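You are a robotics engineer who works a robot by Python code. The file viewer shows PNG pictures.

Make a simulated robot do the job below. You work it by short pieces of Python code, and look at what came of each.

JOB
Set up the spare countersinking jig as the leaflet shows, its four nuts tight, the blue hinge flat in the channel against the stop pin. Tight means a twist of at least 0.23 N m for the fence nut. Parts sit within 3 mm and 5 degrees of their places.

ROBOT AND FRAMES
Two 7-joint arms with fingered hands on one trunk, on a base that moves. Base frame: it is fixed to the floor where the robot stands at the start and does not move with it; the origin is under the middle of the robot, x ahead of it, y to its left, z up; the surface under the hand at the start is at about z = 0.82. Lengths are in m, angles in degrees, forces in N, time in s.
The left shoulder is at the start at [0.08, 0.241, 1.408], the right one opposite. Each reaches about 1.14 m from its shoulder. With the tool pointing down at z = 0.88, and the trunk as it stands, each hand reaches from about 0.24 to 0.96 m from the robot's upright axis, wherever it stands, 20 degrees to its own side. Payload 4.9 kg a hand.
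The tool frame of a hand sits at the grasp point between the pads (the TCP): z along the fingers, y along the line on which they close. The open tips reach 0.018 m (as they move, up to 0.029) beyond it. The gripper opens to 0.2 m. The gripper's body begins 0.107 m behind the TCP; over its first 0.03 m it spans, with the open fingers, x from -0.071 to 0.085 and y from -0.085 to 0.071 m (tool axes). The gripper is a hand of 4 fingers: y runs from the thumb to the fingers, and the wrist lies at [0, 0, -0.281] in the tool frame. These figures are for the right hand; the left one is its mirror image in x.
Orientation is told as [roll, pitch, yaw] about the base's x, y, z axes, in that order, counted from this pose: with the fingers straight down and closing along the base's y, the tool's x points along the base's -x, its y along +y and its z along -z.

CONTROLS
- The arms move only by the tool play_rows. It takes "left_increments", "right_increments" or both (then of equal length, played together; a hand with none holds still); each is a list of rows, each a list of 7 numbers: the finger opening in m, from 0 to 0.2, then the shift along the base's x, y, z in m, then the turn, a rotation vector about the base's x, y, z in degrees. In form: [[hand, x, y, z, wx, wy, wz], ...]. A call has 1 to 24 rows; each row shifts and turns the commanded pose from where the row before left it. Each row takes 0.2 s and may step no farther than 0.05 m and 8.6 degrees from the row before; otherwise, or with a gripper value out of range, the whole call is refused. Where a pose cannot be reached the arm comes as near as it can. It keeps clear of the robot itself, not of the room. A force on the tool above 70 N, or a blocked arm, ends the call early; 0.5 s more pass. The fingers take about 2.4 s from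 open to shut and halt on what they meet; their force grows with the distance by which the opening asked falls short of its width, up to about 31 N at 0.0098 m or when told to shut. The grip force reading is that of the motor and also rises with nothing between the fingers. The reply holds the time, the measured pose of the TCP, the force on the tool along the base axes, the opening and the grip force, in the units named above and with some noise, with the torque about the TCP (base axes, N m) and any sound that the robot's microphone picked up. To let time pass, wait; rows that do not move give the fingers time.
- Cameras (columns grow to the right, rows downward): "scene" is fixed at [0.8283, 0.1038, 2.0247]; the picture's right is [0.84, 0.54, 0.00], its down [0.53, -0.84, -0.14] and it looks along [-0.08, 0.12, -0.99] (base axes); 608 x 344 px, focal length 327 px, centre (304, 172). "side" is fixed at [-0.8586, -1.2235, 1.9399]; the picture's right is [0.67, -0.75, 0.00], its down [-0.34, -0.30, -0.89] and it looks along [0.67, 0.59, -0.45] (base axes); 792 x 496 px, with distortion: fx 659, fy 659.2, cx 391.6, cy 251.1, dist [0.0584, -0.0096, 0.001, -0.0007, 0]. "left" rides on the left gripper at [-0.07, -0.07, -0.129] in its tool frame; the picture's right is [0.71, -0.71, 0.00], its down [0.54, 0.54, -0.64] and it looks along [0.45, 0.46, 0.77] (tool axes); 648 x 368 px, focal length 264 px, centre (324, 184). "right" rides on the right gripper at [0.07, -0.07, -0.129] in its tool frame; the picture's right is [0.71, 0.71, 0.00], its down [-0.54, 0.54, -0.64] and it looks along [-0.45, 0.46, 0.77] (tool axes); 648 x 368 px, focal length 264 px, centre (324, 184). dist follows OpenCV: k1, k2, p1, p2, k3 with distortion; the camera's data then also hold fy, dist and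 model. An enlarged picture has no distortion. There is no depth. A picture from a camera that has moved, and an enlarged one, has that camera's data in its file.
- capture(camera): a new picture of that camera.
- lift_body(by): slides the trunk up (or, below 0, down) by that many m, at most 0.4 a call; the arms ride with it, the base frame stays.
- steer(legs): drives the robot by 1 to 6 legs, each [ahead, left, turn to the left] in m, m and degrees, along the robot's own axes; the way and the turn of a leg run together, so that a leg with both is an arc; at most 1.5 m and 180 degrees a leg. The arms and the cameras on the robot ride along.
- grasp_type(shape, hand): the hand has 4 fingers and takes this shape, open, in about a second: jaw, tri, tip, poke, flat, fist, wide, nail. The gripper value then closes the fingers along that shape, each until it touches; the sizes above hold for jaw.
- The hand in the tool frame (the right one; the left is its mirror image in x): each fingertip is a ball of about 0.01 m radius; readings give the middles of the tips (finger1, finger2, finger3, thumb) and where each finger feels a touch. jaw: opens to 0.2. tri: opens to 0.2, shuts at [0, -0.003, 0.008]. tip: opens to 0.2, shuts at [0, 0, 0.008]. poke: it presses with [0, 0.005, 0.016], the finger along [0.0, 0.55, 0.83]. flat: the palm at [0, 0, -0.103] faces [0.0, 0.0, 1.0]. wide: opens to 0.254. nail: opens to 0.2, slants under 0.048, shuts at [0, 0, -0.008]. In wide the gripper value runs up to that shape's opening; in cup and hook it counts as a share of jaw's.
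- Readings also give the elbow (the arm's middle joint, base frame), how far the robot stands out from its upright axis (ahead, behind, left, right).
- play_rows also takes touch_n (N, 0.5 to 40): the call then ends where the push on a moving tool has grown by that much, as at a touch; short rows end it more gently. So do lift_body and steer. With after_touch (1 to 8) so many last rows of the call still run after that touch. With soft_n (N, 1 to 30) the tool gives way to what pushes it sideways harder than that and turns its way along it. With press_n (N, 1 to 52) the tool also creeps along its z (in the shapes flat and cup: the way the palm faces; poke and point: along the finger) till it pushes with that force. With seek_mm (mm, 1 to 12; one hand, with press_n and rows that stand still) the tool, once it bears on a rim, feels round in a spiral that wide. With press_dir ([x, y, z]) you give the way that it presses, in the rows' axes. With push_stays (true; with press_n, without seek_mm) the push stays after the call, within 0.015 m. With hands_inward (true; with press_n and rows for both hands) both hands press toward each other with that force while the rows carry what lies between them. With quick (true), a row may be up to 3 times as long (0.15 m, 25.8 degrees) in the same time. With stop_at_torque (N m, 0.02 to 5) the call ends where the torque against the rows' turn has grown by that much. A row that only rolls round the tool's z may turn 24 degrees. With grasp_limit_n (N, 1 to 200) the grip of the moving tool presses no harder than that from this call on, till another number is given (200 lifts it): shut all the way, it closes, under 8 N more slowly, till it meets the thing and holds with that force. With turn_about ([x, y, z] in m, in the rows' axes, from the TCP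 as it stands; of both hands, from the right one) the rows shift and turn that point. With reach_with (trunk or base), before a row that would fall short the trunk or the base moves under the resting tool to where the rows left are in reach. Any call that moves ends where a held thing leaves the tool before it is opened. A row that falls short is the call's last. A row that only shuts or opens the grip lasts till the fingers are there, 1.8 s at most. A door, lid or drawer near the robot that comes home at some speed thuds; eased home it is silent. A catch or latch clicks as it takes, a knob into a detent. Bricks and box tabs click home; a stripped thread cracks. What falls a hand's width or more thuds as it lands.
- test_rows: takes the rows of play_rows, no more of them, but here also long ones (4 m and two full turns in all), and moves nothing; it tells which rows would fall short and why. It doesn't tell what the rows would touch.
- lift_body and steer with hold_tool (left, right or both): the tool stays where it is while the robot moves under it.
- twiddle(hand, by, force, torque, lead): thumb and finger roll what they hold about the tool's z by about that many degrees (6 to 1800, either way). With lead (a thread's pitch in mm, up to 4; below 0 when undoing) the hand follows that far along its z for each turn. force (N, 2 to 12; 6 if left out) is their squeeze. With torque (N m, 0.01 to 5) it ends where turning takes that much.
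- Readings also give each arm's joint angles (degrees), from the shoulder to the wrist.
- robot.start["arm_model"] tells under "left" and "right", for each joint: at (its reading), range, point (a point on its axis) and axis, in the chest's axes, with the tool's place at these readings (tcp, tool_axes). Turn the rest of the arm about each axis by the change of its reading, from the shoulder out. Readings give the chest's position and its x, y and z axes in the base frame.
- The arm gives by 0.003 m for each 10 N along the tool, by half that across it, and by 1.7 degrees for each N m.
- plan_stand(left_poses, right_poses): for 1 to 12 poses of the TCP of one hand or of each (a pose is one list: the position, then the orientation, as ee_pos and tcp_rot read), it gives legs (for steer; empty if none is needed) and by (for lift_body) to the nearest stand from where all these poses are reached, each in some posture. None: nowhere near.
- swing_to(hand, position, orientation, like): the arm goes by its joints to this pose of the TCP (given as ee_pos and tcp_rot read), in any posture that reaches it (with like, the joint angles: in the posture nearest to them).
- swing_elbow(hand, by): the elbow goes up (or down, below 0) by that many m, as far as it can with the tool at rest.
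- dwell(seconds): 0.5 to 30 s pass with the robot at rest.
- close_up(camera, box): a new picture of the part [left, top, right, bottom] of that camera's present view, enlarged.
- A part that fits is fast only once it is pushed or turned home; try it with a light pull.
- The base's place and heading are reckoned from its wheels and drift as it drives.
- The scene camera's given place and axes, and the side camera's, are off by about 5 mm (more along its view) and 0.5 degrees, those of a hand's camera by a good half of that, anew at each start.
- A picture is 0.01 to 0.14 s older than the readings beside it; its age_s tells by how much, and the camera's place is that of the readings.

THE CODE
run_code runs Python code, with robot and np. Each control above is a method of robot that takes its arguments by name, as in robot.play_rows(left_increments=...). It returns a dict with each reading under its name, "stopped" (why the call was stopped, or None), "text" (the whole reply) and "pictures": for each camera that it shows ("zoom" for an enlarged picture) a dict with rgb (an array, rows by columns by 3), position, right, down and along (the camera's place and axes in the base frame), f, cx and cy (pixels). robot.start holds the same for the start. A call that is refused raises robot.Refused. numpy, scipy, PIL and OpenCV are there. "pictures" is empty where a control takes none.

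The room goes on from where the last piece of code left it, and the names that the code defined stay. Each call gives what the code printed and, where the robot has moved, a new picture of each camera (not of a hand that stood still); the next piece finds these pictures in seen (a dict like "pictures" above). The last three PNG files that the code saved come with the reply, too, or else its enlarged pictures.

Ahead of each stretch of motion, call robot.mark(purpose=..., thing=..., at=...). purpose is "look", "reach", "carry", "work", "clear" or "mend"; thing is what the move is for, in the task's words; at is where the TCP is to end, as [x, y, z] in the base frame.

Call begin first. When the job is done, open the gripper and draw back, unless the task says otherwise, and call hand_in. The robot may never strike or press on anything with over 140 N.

Request:
begin()

```text
The code runs in /workdir/runs/start0.
t: 0.0
left_ee_pos: [0.4041, 0.427, 1.1221]
left_tcp_rot: [-0.1, 0.1, 0.1]
left_contact_force: [-0.5, -0.1, 0.6]
left_ft_torque: [-0.01, -0.02, 0.03]
left_opening: 0.1999
left_finger_force: 0.1
left_shape: jaw
left_fingertips: [[-0.1103, -0.0003, 0.0083], [-0.0002, 0.1095, 0.0069], [0.11, -0.0006, 0.0084], [0.0003, -0.1103, 0.0083]]
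left_joint angles: [-87.0, -66.3, 101.2, 140.7, 82.4, -114.9, 133.7]
left_elbow: [0.1006, 0.6555, 1.2368]
right_ee_pos: [0.7037, -0.0271, 1.1199]
right_tcp_rot: [-0.1, -0.1, 0.0]
right_contact_force: [0.2, 0.2, -0.1]
right_ft_torque: [0.02, -0.02, -0.03]
right_opening: 0.1998
right_finger_force: 0.0
right_shape: jaw
right_fingertips: [[0.1093, -0.0001, 0.0074], [-0.0001, 0.1088, 0.0075], [-0.1086, -0.0001, 0.0078], [-0.0007, -0.1097, 0.0089]]
right_joint angles: [19.5, 65.9, -63.1, 92.6, 64.3, -115.4, -28.7]
right_elbow: [0.4831, -0.345, 1.2437]
trunk travel left (down, up): [-0.426, 0.414]
robot x, y, heading: [-0.0015, 0.0003, -0.3]
stands out: [0.825, 0.3, 0.749, 0.43]
chest position: [0.0056, 0.0029, 1.4078]
chest axes: [[1.0, 0.0, -0.0039], [0.0, 1.0, -0.0017], [0.0039, 0.0017, 1.0]]
at 0 s; pictures: scene, right, left, side
```

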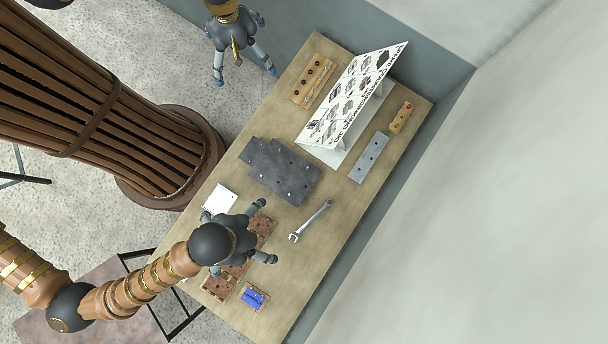

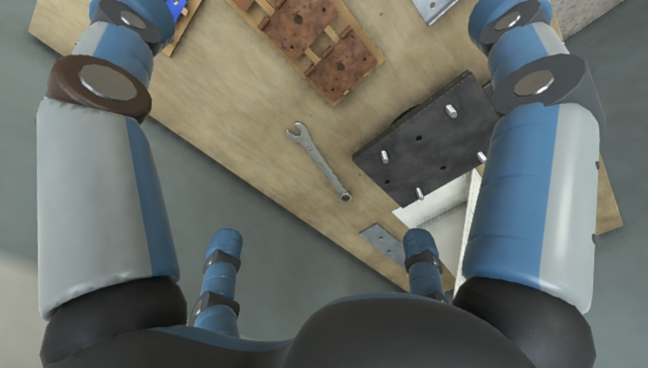

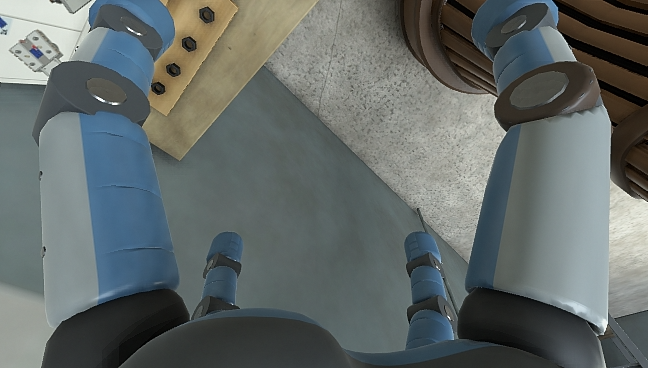

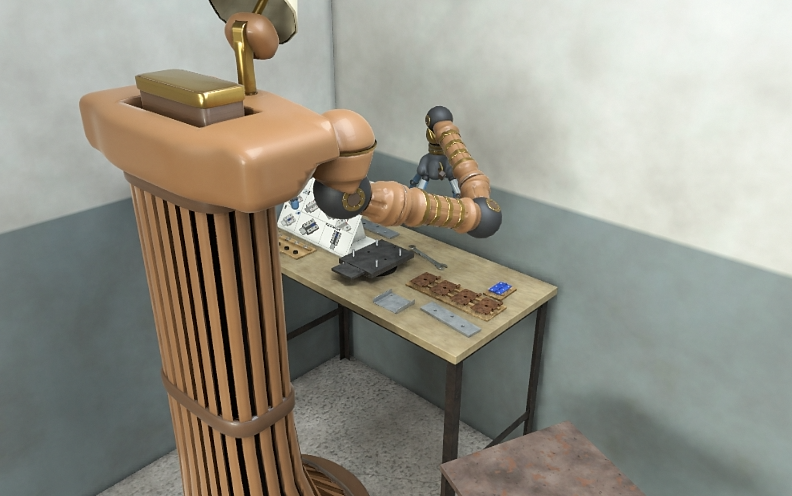

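```python
from PIL import Image
import os
print(os.getcwd())
def save(p,name,scale=1):
    im=Image.fromarray(p['rgb'].astype(np.uint8))
    if scale!=1: im=im.resize((int(im.width*scale),int(im.height*scale)),Image.LANCZOS)
    im.save(name)
r=robot.close_up(camera='scene',box=[285,30,415,175])
p=r['pictures']['zoom']; print({k:(v if k!='rgb' else v.shape) for k,v in p.items()})
save(p,'a.png')
r=robot.close_up(camera='side',box=[270,170,400,270])
p=r['pictures']['zoom'];save(p,'b.png')
print(r['text'])
print(robot.start.keys())
```

```text
/workdir/runs/start0
{'position': array([0.8283, 0.1038, 2.0247]), 'right': array([0.8437, 0.5368, 0.    ]), 'down': array([ 0.5314, -0.8352, -0.1417]), 'along': array([-0.0761,  0.1196, -0.9899]), 'f': 774.9, 'cx': 194.9, 'cy': 336.9, 'age_s': 0.089, 'rgb': (344, 608, 3)}
4.99 times; it has an f, cx and cy of its own
dict_keys(['stopped', 'text', 't', 'left_ee_pos', 'left_tcp_rot', 'left_contact_force', 'left_ft_torque', 'left_opening', 'left_finger_force', 'left_shape', 'left_fingertips', 'left_joint angles', 'left_elbow', 'right_ee_pos', 'right_tcp_rot', 'right_contact_force', 'right_ft_torque', 'right_opening', 'right_finger_force', 'right_shape', 'right_fingertips', 'right_joint angles', 'right_elbow', 'trunk travel left (down, up)', 'robot x, y, heading', 'stands out', 'chest position', 'chest axes', 'pictures', 'arm_model'])
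at 0 s; pictures: a.png, b.png
```

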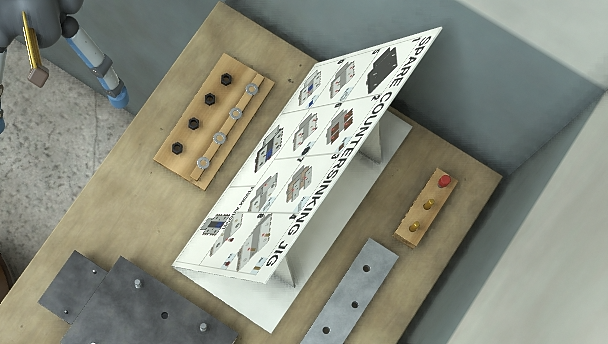

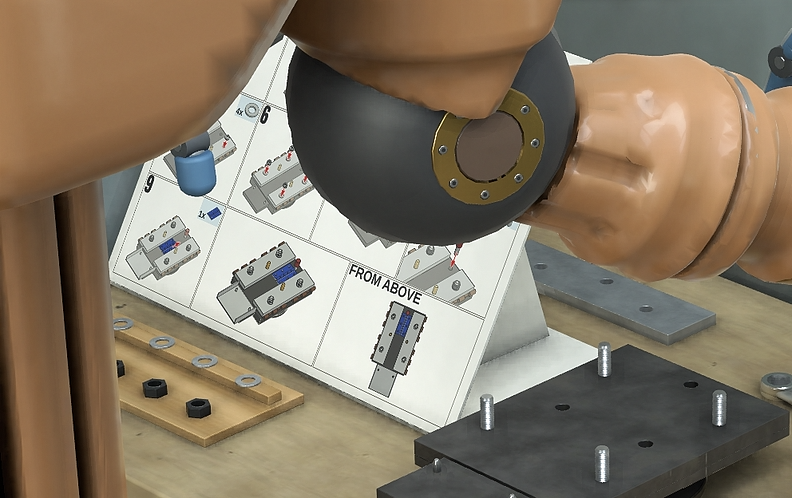

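```python
import cv2
def zoom(cam,box):
    return robot.close_up(camera=cam,box=list(box))['pictures']['zoom']
def ray(p,u,v):
    d=np.array(p['along'])+np.array(p['right'])*(u-p['cx'])/p['f']+np.array(p['down'])*(v-p['cy'])/p.get('fy',p['f'])
    return np.array(p['position']),d/np.linalg.norm(d)
def onz(p,u,v,z):
    o,d=ray(p,u,v); return o+d*(z-o[2])/d[2]
def proj(p,X):
    X=np.asarray(X,float); d=X-np.array(p['position'])
    z=d@np.array(p['along'])
    return np.stack([p['cx']+p['f']*(d@np.array(p['right']))/z,p['cy']+p.get('fy',p['f'])*(d@np.array(p['down']))/z],-1)
def mosaic(cam,box,s=6):
    # returns virtual picture
    W,H={'scene':(608,344),'side':(792,496),'left':(648,368),'right':(648,368)}[cam]
    w,h=W/s,H/s
    tiles=[]
    nx=int(np.ceil((box[2]-box[0])/(w*0.9))); ny=int(np.ceil((box[3]-box[1])/(h*0.9)))
    for i in range(nx):
        for j in range(ny):
            l=min(box[0]+i*w*0.9,W-w); t=min(box[1]+j*h*0.9,H-h)
            tiles.append(zoom(cam,[l,t,l+w,t+h]))
    return tiles
def sample(tiles,P):
    out=np.zeros(P.shape[:2]+(3,),np.uint8)
    for p in tiles:
        uv=proj(p,P).astype(np.float32)
        h,w=p['rgb'].shape[:2]
        m=(uv[...,0]>1)&(uv[...,0]<w-2)&(uv[...,1]>1)&(uv[...,1]<h-2)
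        im=cv2.remap(p['rgb'].astype(np.uint8),uv[...,0]-0.5,uv[...,1]-0.5,cv2.INTER_CUBIC)
        out[m]=im[m]
    return out
T=mosaic('scene',[285,30,415,160])
print(len(T),[ (t['f'],t['cx'],t['cy']) for t in T])
p0=robot.start['pictures']['scene']
print({k:v for k,v in p0.items() if k!='rgb'})
print({k:v for k,v in robot.start['pictures']['side'].items() if k!='rgb'})
# leaflet corners in a.png camera: f 774.9, cx194.9, cy336.9
pa=dict(p0,f=774.9,cx=194.9,cy=336.9)
src=np.array([[443,26],[270,284],[172,265],[322,60]],np.float32) # TL, TR, BR, BL
Wd,Hd=1400,1000
Hm=cv2.getPerspectiveTransform(np.array([[30,30],[Wd-30,30],[Wd-30,Hd-30],[30,Hd-30]],np.float32),src)
g=np.stack(np.meshgrid(np.arange(Wd),np.arange(Hd)),-1).astype(np.float32)
uv=cv2.perspectiveTransform(g.reshape(-1,1,2),Hm).reshape(Hd,Wd,2)
P=np.array(pa['position'])+np.array(pa['along'])+np.array(pa['right'])*((uv[...,0:1]-pa['cx'])/pa['f'])+np.array(pa['down'])*((uv[...,1:2]-pa['cy'])/pa['f'])
Image.fromarray(sample(T,P)).save('a.png')
```

```text
6 [(1960.4, 114.0, 852.3), (1960.4, 114.0, 542.6), (1960.4, 114.0, 232.9), (1960.4, -433.3, 852.3), (1960.4, -433.3, 542.6), (1960.4, -433.3, 232.9)]
{'position': array([0.8283, 0.1038, 2.0247]), 'right': array([0.8437, 0.5368, 0.    ]), 'down': array([ 0.5314, -0.8352, -0.1417]), 'along': array([-0.0761,  0.1196, -0.9899]), 'f': 326.6, 'cx': 304.0, 'cy': 172.0, 'age_s': 0.089}
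{'position': array([-0.8586, -1.2235,  1.9399]), 'right': array([ 0.6651, -0.7468,  0.    ]), 'down': array([-0.336 , -0.2992, -0.8931]), 'along': array([ 0.6669,  0.5939, -0.4499]), 'f': 659.0, 'cx': 391.6, 'cy': 251.1, 'fy': 659.2, 'dist': array([ 0.0584, -0.0096,  0.001 , -0.0007,  0.    ]), 'model': 'radial', 'age_s': 0.097}
at 0 s; pictures: a.png
```

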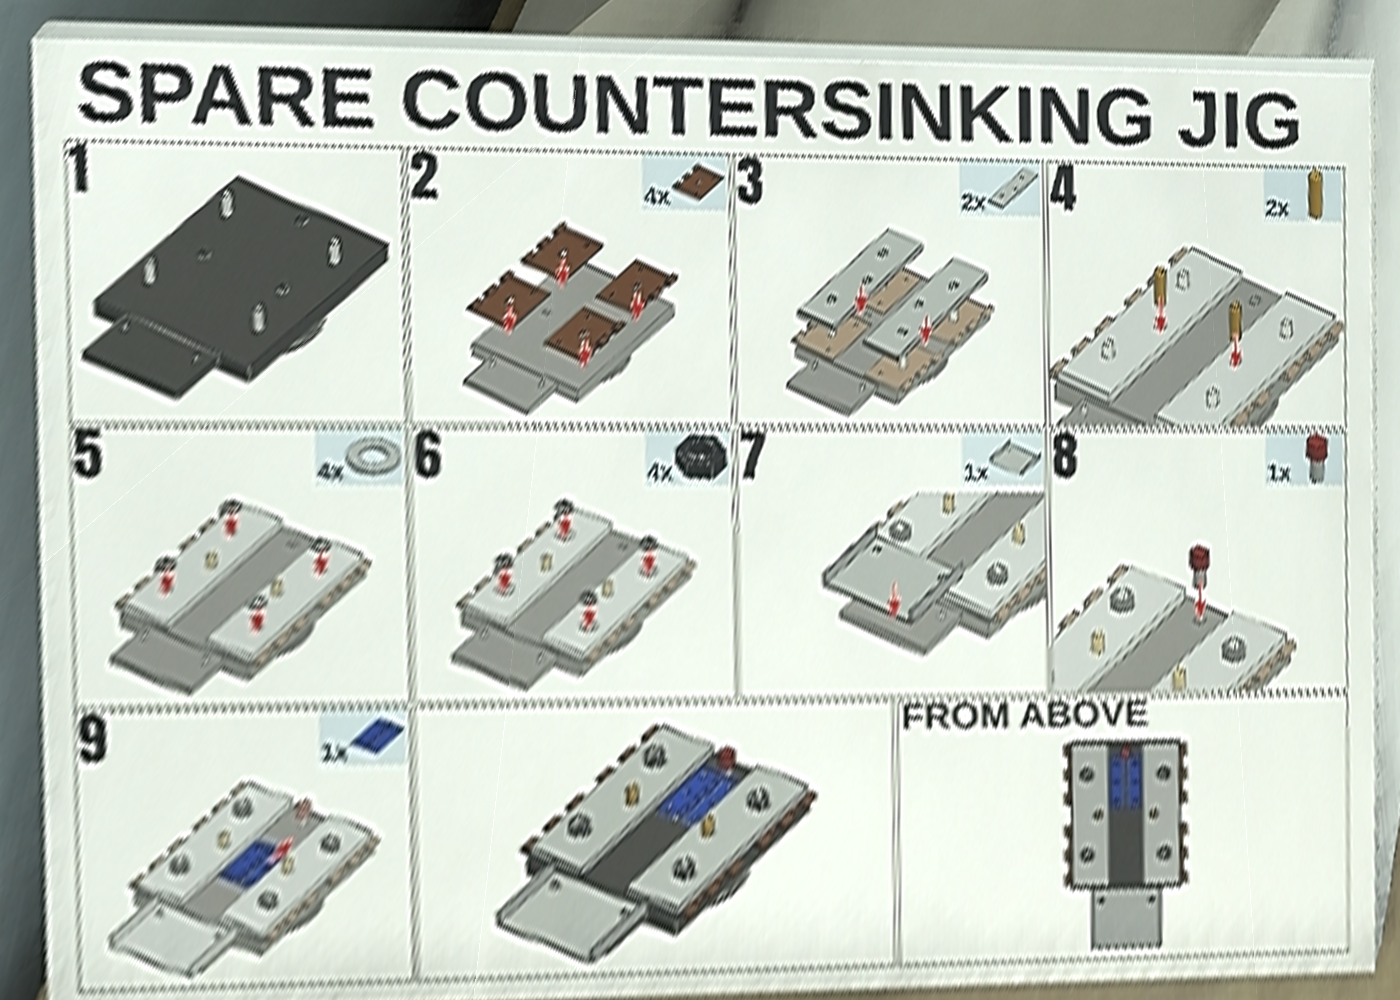

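```python
TS=mosaic('scene',[170,20,440,344])
def ortho(tiles,x0,x1,y0,y1,z,res):
    # image: up = +x, right = -y
    xs=np.arange(x1,x0,-res); ys=np.arange(y1,y0,-res)
    X,Y=np.meshgrid(xs,ys,indexing='ij')
    return sample(tiles,np.stack([X,Y,np.full_like(X,z)],-1))
def grid(im,x1,y1,res,step=0.05):
    im=im.copy();h,w=im.shape[:2]
    x=np.floor(x1/step)*step
    while (x1-x)/res<h:
        v=int(round((x1-x)/res)); cv2.line(im,(0,v),(12,v),(255,255,0),1); cv2.putText(im,'%.3f'%x,(14,v+4),0,0.4,(255,255,0),1); x-=step
    y=np.floor(y1/step)*step
    while (y1-y)/res<w:
        u=int(round((y1-y)/res)); cv2.line(im,(u,0),(u,12),(255,255,0),1); cv2.putText(im,'%.3f'%y,(u-18,24),0,0.4,(255,255,0),1); y-=step
    return im
im=ortho(TS,0.35,1.1,-0.45,0.85,0.82,0.0008)
Image.fromarray(grid(im,1.1,0.85,0.0008)).save('a.png')
```

```text
at 0 s; pictures: a.png
```

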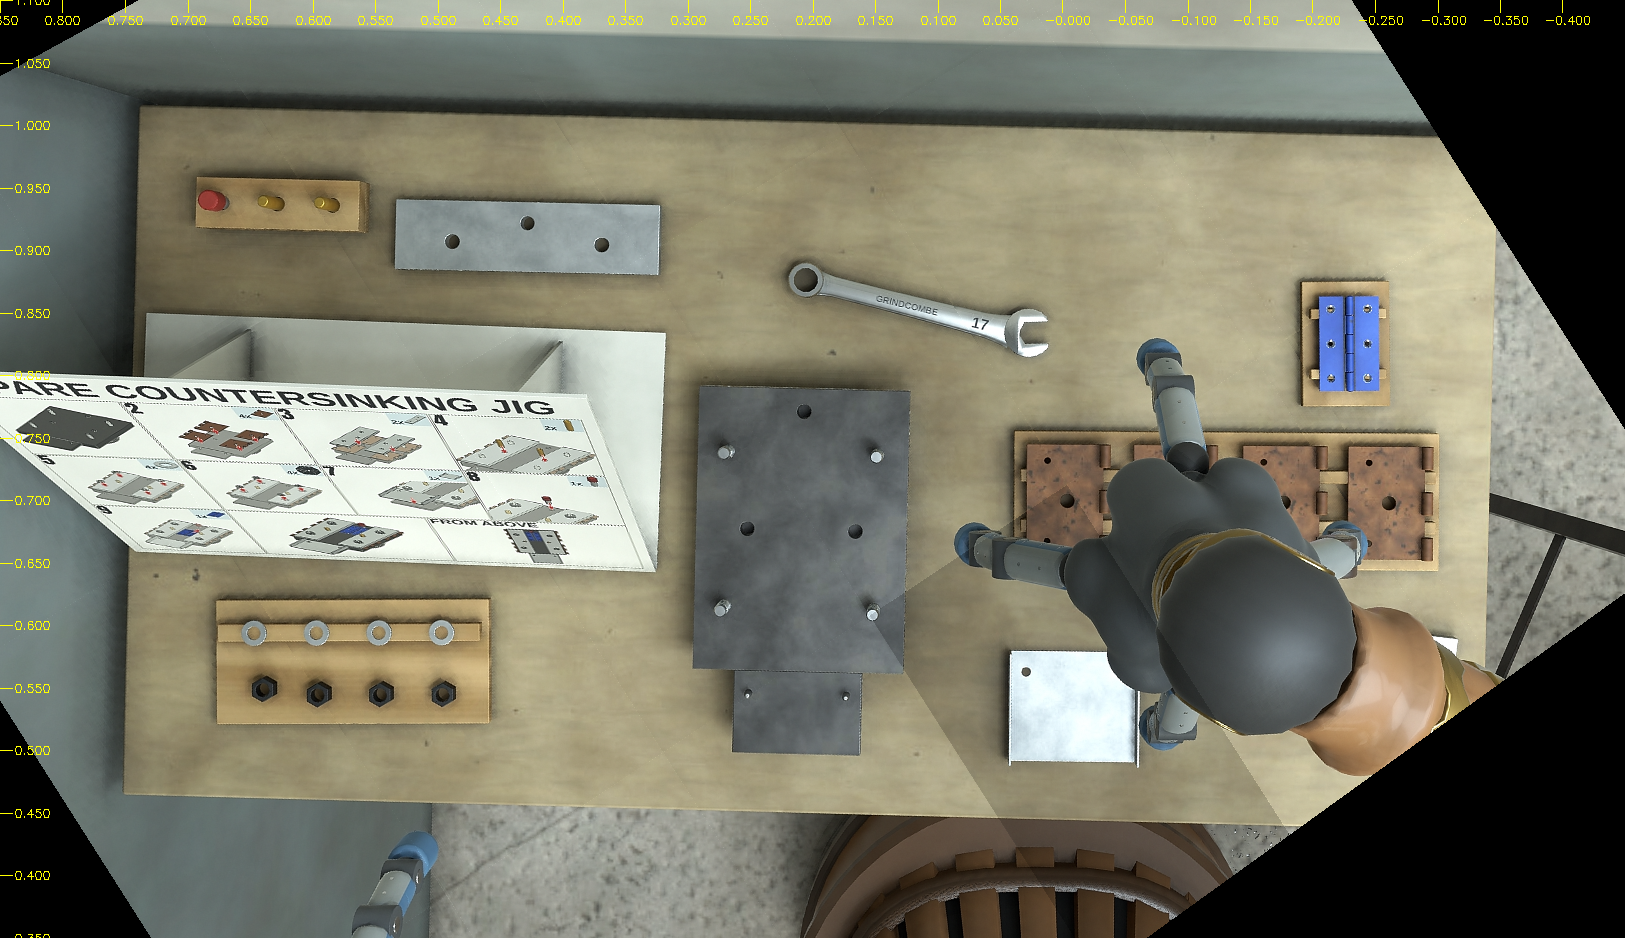

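```python
S1=zoom('side',[315,222,447,305]); save(S1,'a.png',2)
S2=zoom('side',[395,255,527,338]); save(S2,'b.png',2)
S3=zoom('side',[360,270,492,353]); save(S3,'c.png',2)
for s in (S1,S2,S3): print(s['f'],s['cx'],s['cy'],s['rgb'].shape)
```

```text
3956.4 459.3 174.8 (498, 792, 3)
3959.8 -20.4 -23.2 (498, 792, 3)
3958.8 189.6 -113.2 (498, 792, 3)
at 0 s; pictures: a.png, b.png, c.png
```

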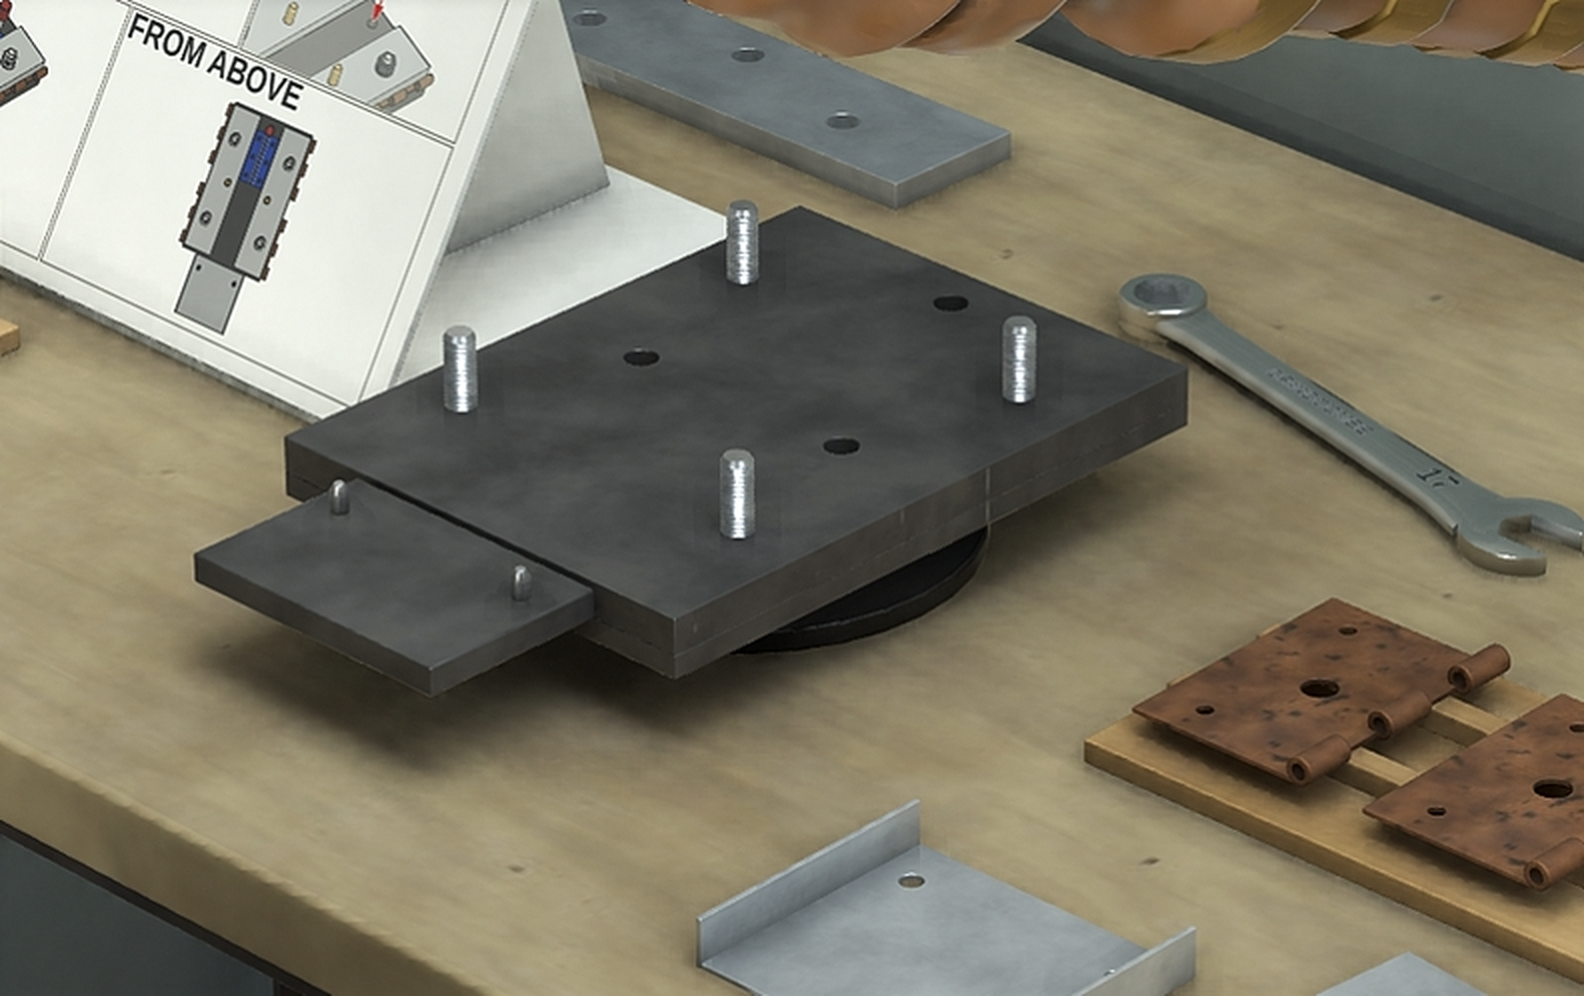

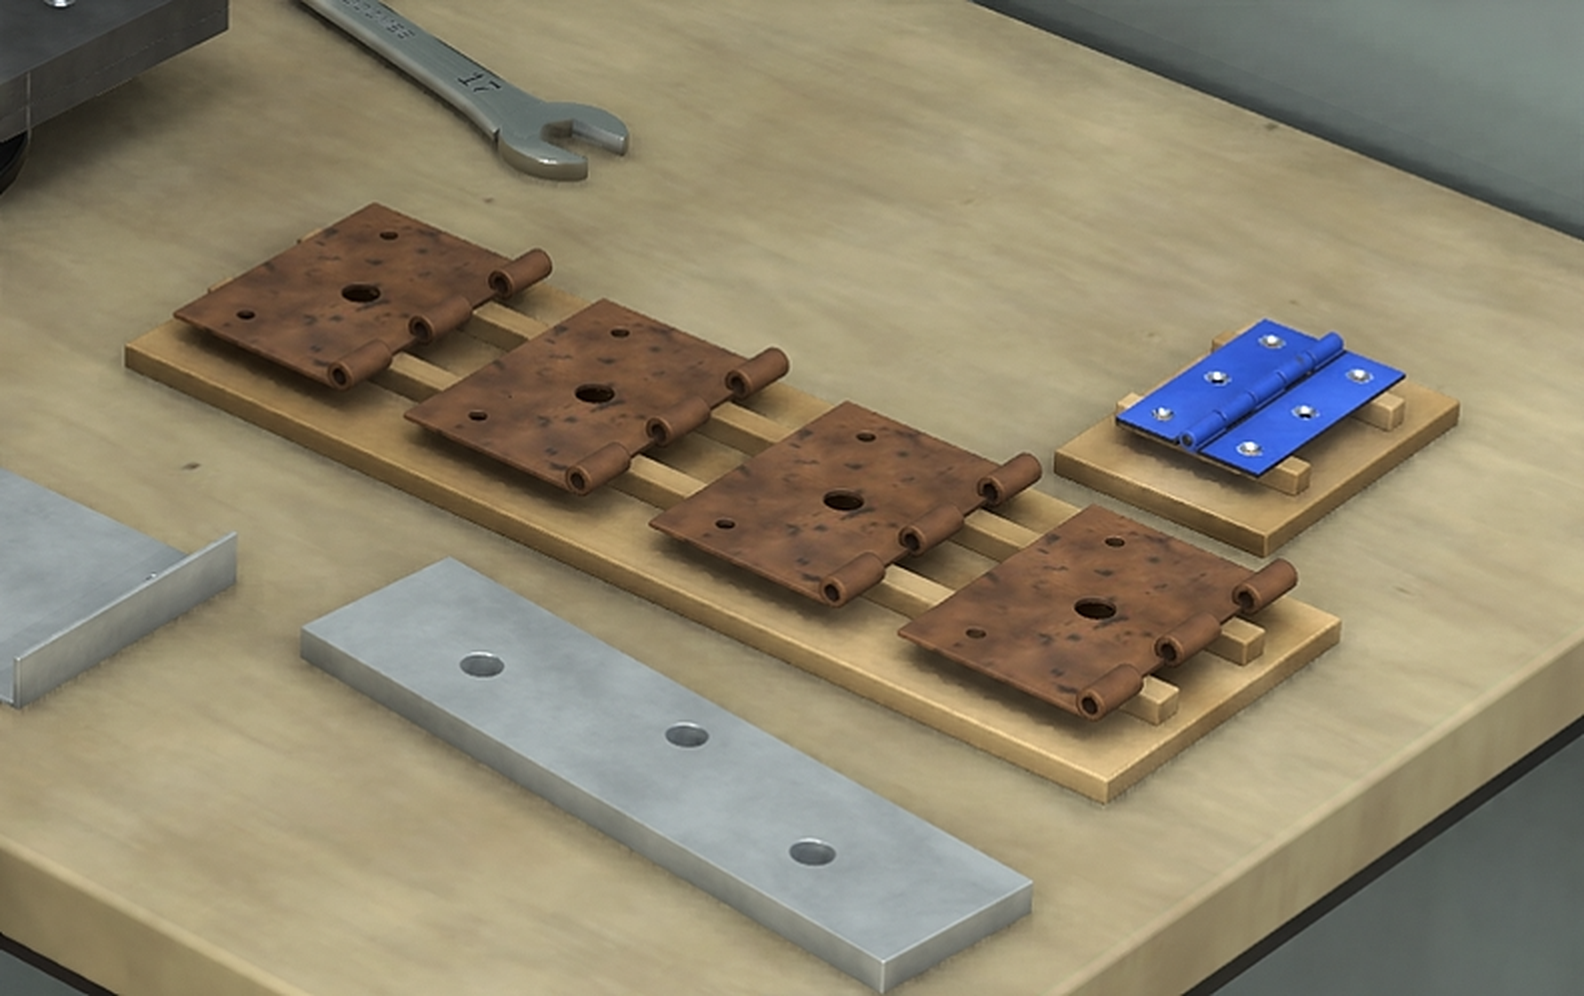

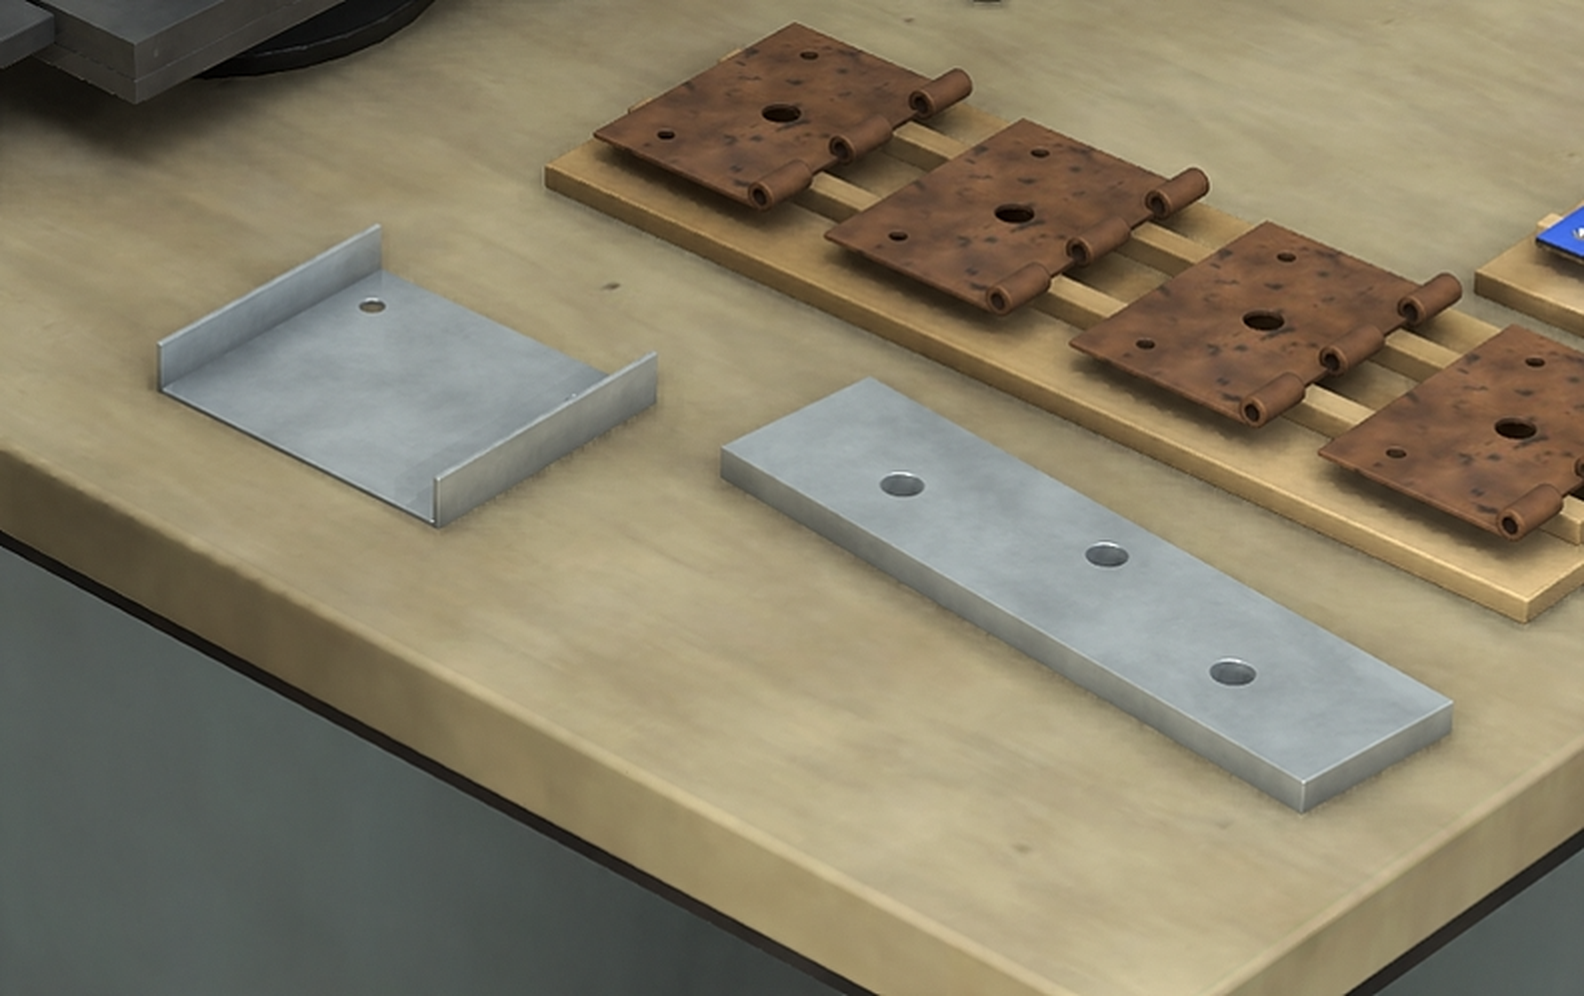

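```python
R1=zoom('right',[335,60,515,215]); save(R1,'a.png',2)
L1=zoom('left',[120,0,260,130]); save(L1,'b.png',2)
S4=zoom('side',[262,205,394,288]); save(S4,'c.png',2)
for s in (R1,L1,S4): print({k:(v if k!='rgb' else v.shape) for k,v in s.items()})
import json
print(robot.start['arm_model'])
```

```text
{'position': array([ 0.6345, -0.0962,  1.251 ]), 'right': array([-0.7088,  0.7054,  0.0012]), 'down': array([0.5419, 0.5434, 0.6412]), 'along': array([ 0.4516,  0.4552, -0.7674]), 'f': 627.2, 'cx': 84.2, 'cy': 294.4, 'age_s': 0.114, 'rgb': (368, 648, 3)}
{'position': array([0.476 , 0.3564, 1.2508]), 'right': array([-7.065e-01, -7.077e-01,  7.000e-04]), 'down': array([-0.5417,  0.5414,  0.6429]), 'along': array([-0.4554,  0.4538, -0.7659]), 'f': 747.8, 'cx': 703.3, 'cy': 520.9, 'age_s': 0.111, 'rgb': (368, 648, 3)}
{'position': array([-0.8586, -1.2235,  1.9399]), 'right': array([ 0.6651, -0.7468,  0.    ]), 'down': array([-0.336 , -0.2992, -0.8931]), 'along': array([ 0.6669,  0.5939, -0.4499]), 'f': 3959.8, 'cx': 777.1, 'cy': 276.6, 'age_s': 0.097, 'rgb': (498, 792, 3)}
{'left': {'at': [-87.01, -66.32, 101.17, 140.7, 82.42, -114.95, 133.67], 'range': [[-107.0, 107.0], [-66.0, 124.0], [-147.0, 147.0], [2.0, 147.0], [-164.0, 164.0], [-115.0, 115.0], [-172.0, 172.0]], 'point': [[0.0741, 0.2383, 0.1112], [0.0745, 0.2385, 0.0009], [0.0683, 0.3613, -0.0528], [0.0942, 0.6531, -0.1706], [0.2106, 0.5985, -0.1192], [0.394, 0.4225, 0.0], [0.3944, 0.4227, -0.07]], 'axis': [[-0.0039, -0.0017, 1.0], [-0.9986, -0.0522, -0.004], [0.0462, -0.9153, 0.4002], [0.2174, -0.3818, -0.8983], [-0.6533, 0.6268, -0.4245], [-0.6902, -0.7236, -0.0063], [-0.0066, -0.0025, 1.0]], 'slides': [False, False, False, False, False, False, False], 'tcp': [0.3958, 0.4232, -0.2807], 'tool_axes': [[-1.0, -0.0003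, -0.0066], [-0.0004, 1.0, 0.0024], [0.0066, 0.0025, -1.0]]}, 'right': {'at': [19.51, 65.9, -63.09, 92.62, 64.3, -115.45, -28.69], 'range': [[-107.0, 107.0], [-66.0, 124.0], [-147.0, 147.0], [2.0, 147.0], [-164.0, 164.0], [-115.0, 115.0], [-172.0, 172.0]], 'point': [[0.0741, -0.2436, 0.1103], [0.0745, -0.2434, 0.0], [0.1902, -0.2842, -0.0544], [0.4795, -0.3472, -0.1641], [0.5729, -0.2538, -0.1227], [0.6937, -0.0317, -0.0008], [0.6942, -0.0315, -0.0708]], 'axis': [[0.0039, 0.0017, -1.0], [-0.334, -0.9426, -0.0029], [0.862, -0.3042, -0.4055], [0.1889, -0.5496, 0.8138], [0.4305, 0.7912, 0.4344], [0.8772, -0.48, 0.005], [0.0069, 0.0022, -1.0]], 'slides': [False, False, False, False, False, False, False], 'tcp': [0.6957, -0.0311, -0.2815], 'tool_axes': [[-1.0, -0.0001, -0.0069], [-0.0001, 1.0, 0.0022], [0.0069, 0.0022, -1.0]]}}
at 0 s; pictures: a.png, b.png, c.png
```

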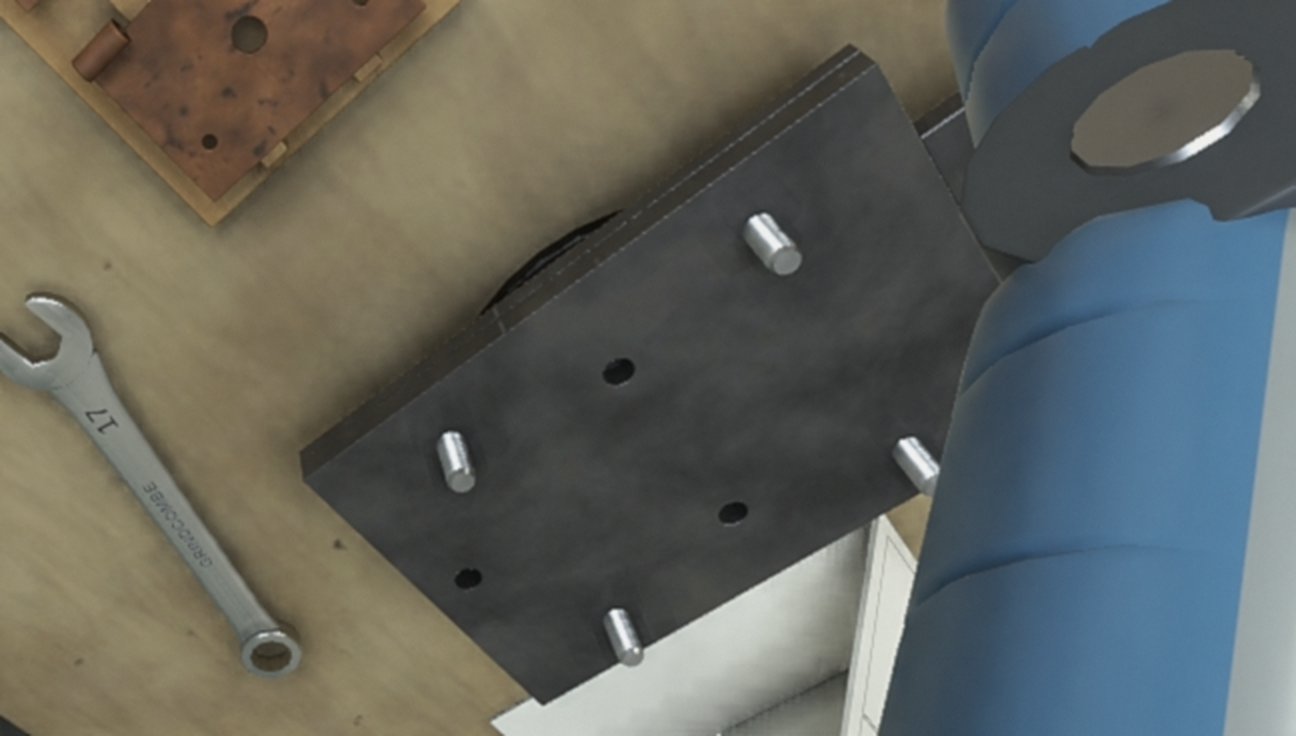

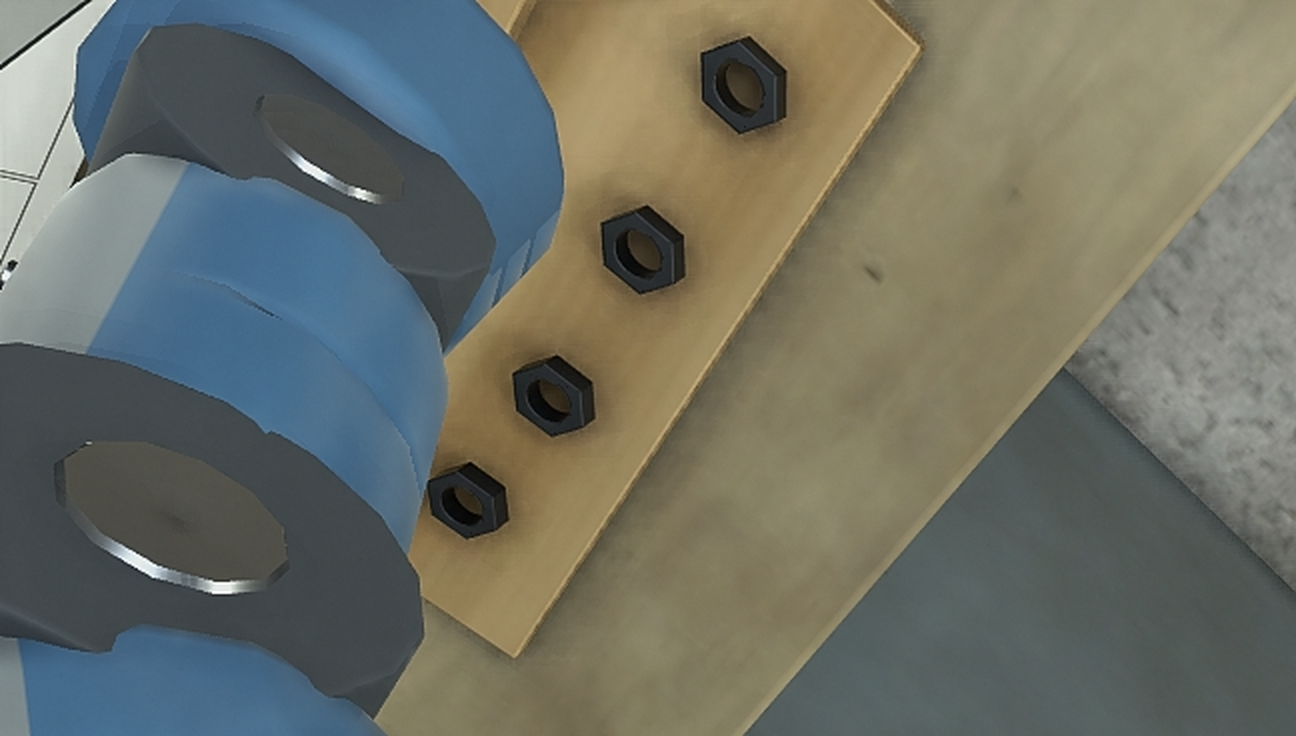

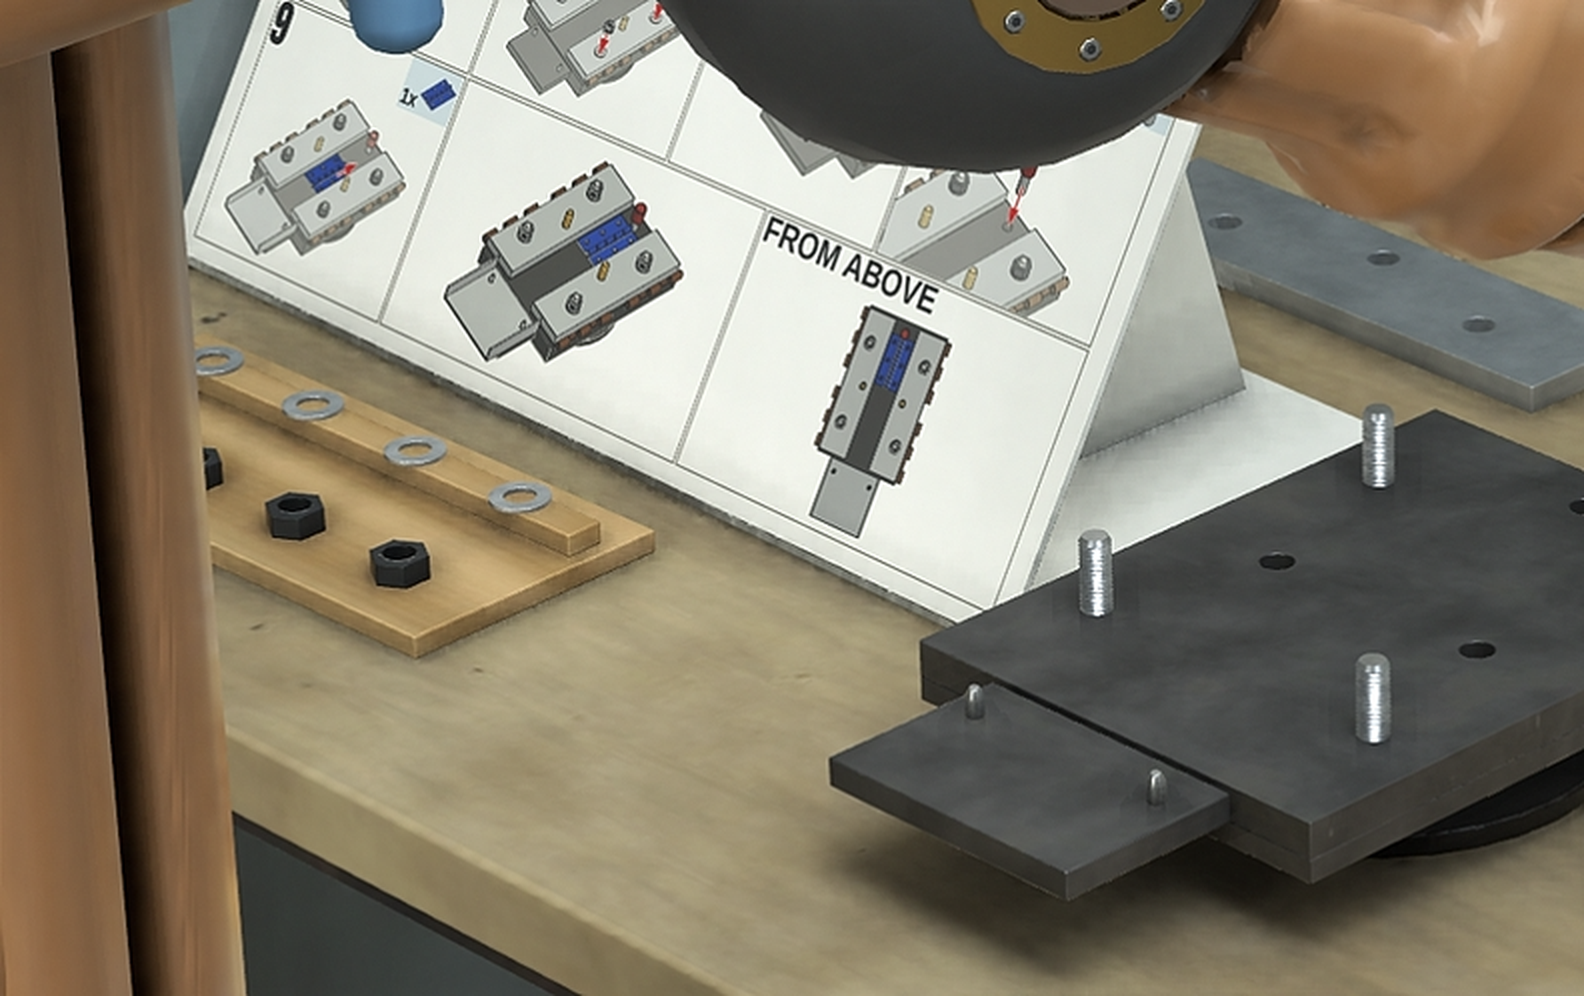

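```python
C1=zoom('scene',[228,125,329,182]); C2=zoom('scene',[228,160,329,217])
save(C1,'a.png',2); save(C2,'b.png',2)
for s in (C1,C2): print(s['f'],s['cx'],s['cy'],s['rgb'].shape)
# noise of readings
rs=[robot.capture(camera='right') for i in range(6)]
print(rs[0]['text'])
for r in rs: print(r.get('right_ee_pos'),r.get('right_tcp_rot'),r['pictures']['right']['position'],r['pictures']['right']['along'])
```

```text
1966.3 457.5 283.4 (344, 608, 3)
1966.3 457.5 72.7 (344, 608, 3)
taken
None None [ 0.6345 -0.0962  1.251 ] [ 0.4516  0.4552 -0.7674]
None None [ 0.6345 -0.0962  1.251 ] [ 0.4516  0.4552 -0.7674]
None None [ 0.6345 -0.0962  1.251 ] [ 0.4516  0.4552 -0.7674]
None None [ 0.6345 -0.0962  1.251 ] [ 0.4516  0.4552 -0.7674]
None None [ 0.6345 -0.0962  1.251 ] [ 0.4516  0.4552 -0.7674]
None None [ 0.6345 -0.0962  1.251 ] [ 0.4516  0.4552 -0.7674]
at 0 s; pictures: a.png, b.png
```

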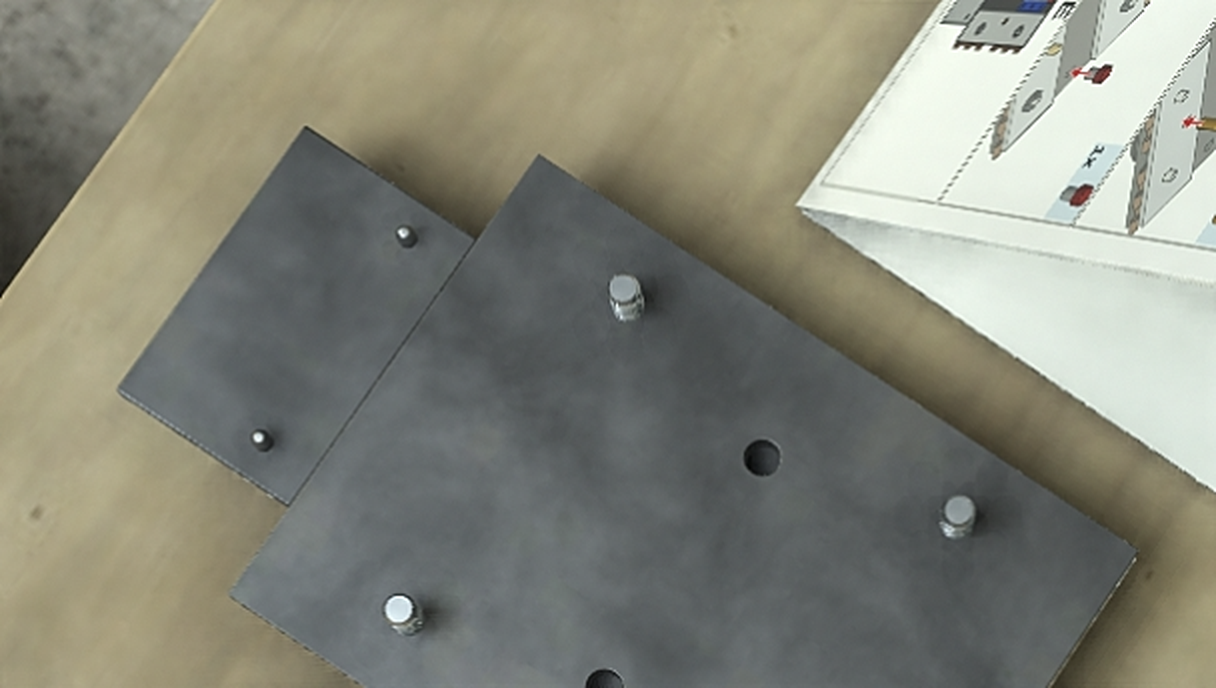

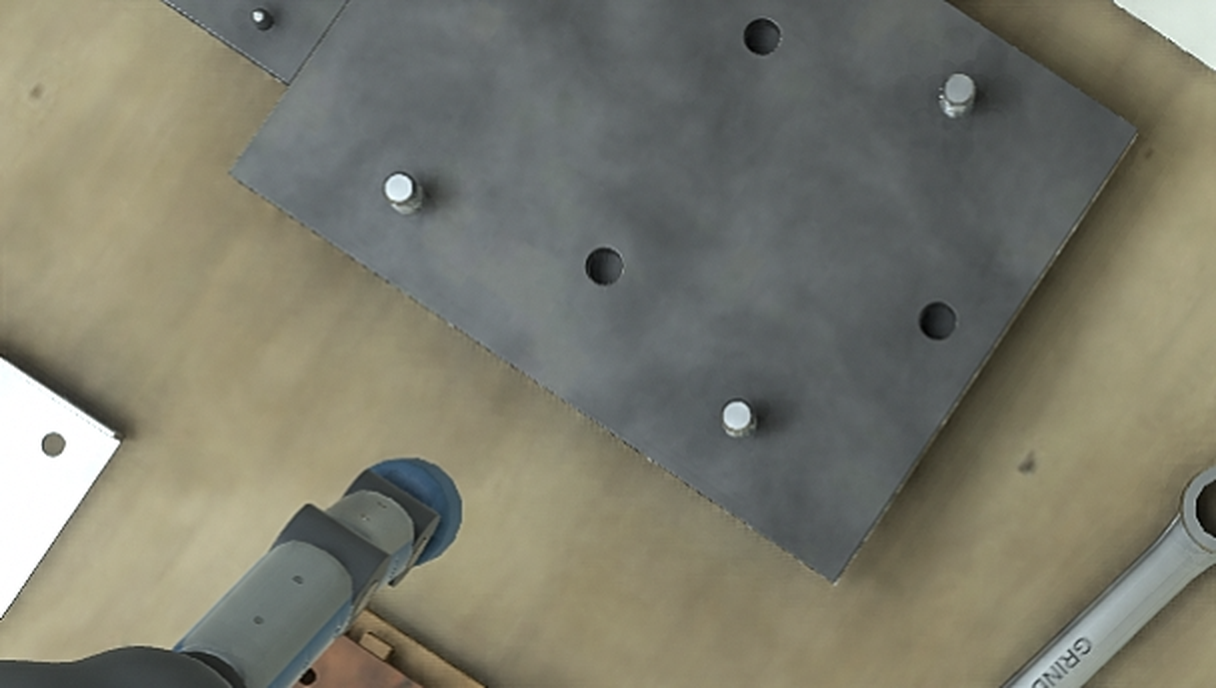

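```python
C3=zoom('scene',[270,50,371,107]); save(C3,'a.png',2)
C4=zoom('scene',[335,95,436,152]); save(C4,'b.png',2)
C5=zoom('scene',[320,132,421,189]); save(C5,'c.png',2)
for s in (C3,C4,C5): print(s['f'],s['cx'],s['cy'],s['rgb'].shape)
```

```text
1966.3 204.7 734.9 (344, 608, 3)
1966.3 -186.6 464.0 (344, 608, 3)
1966.3 -96.3 241.2 (344, 608, 3)
at 0 s; pictures: a.png, b.png, c.png
```

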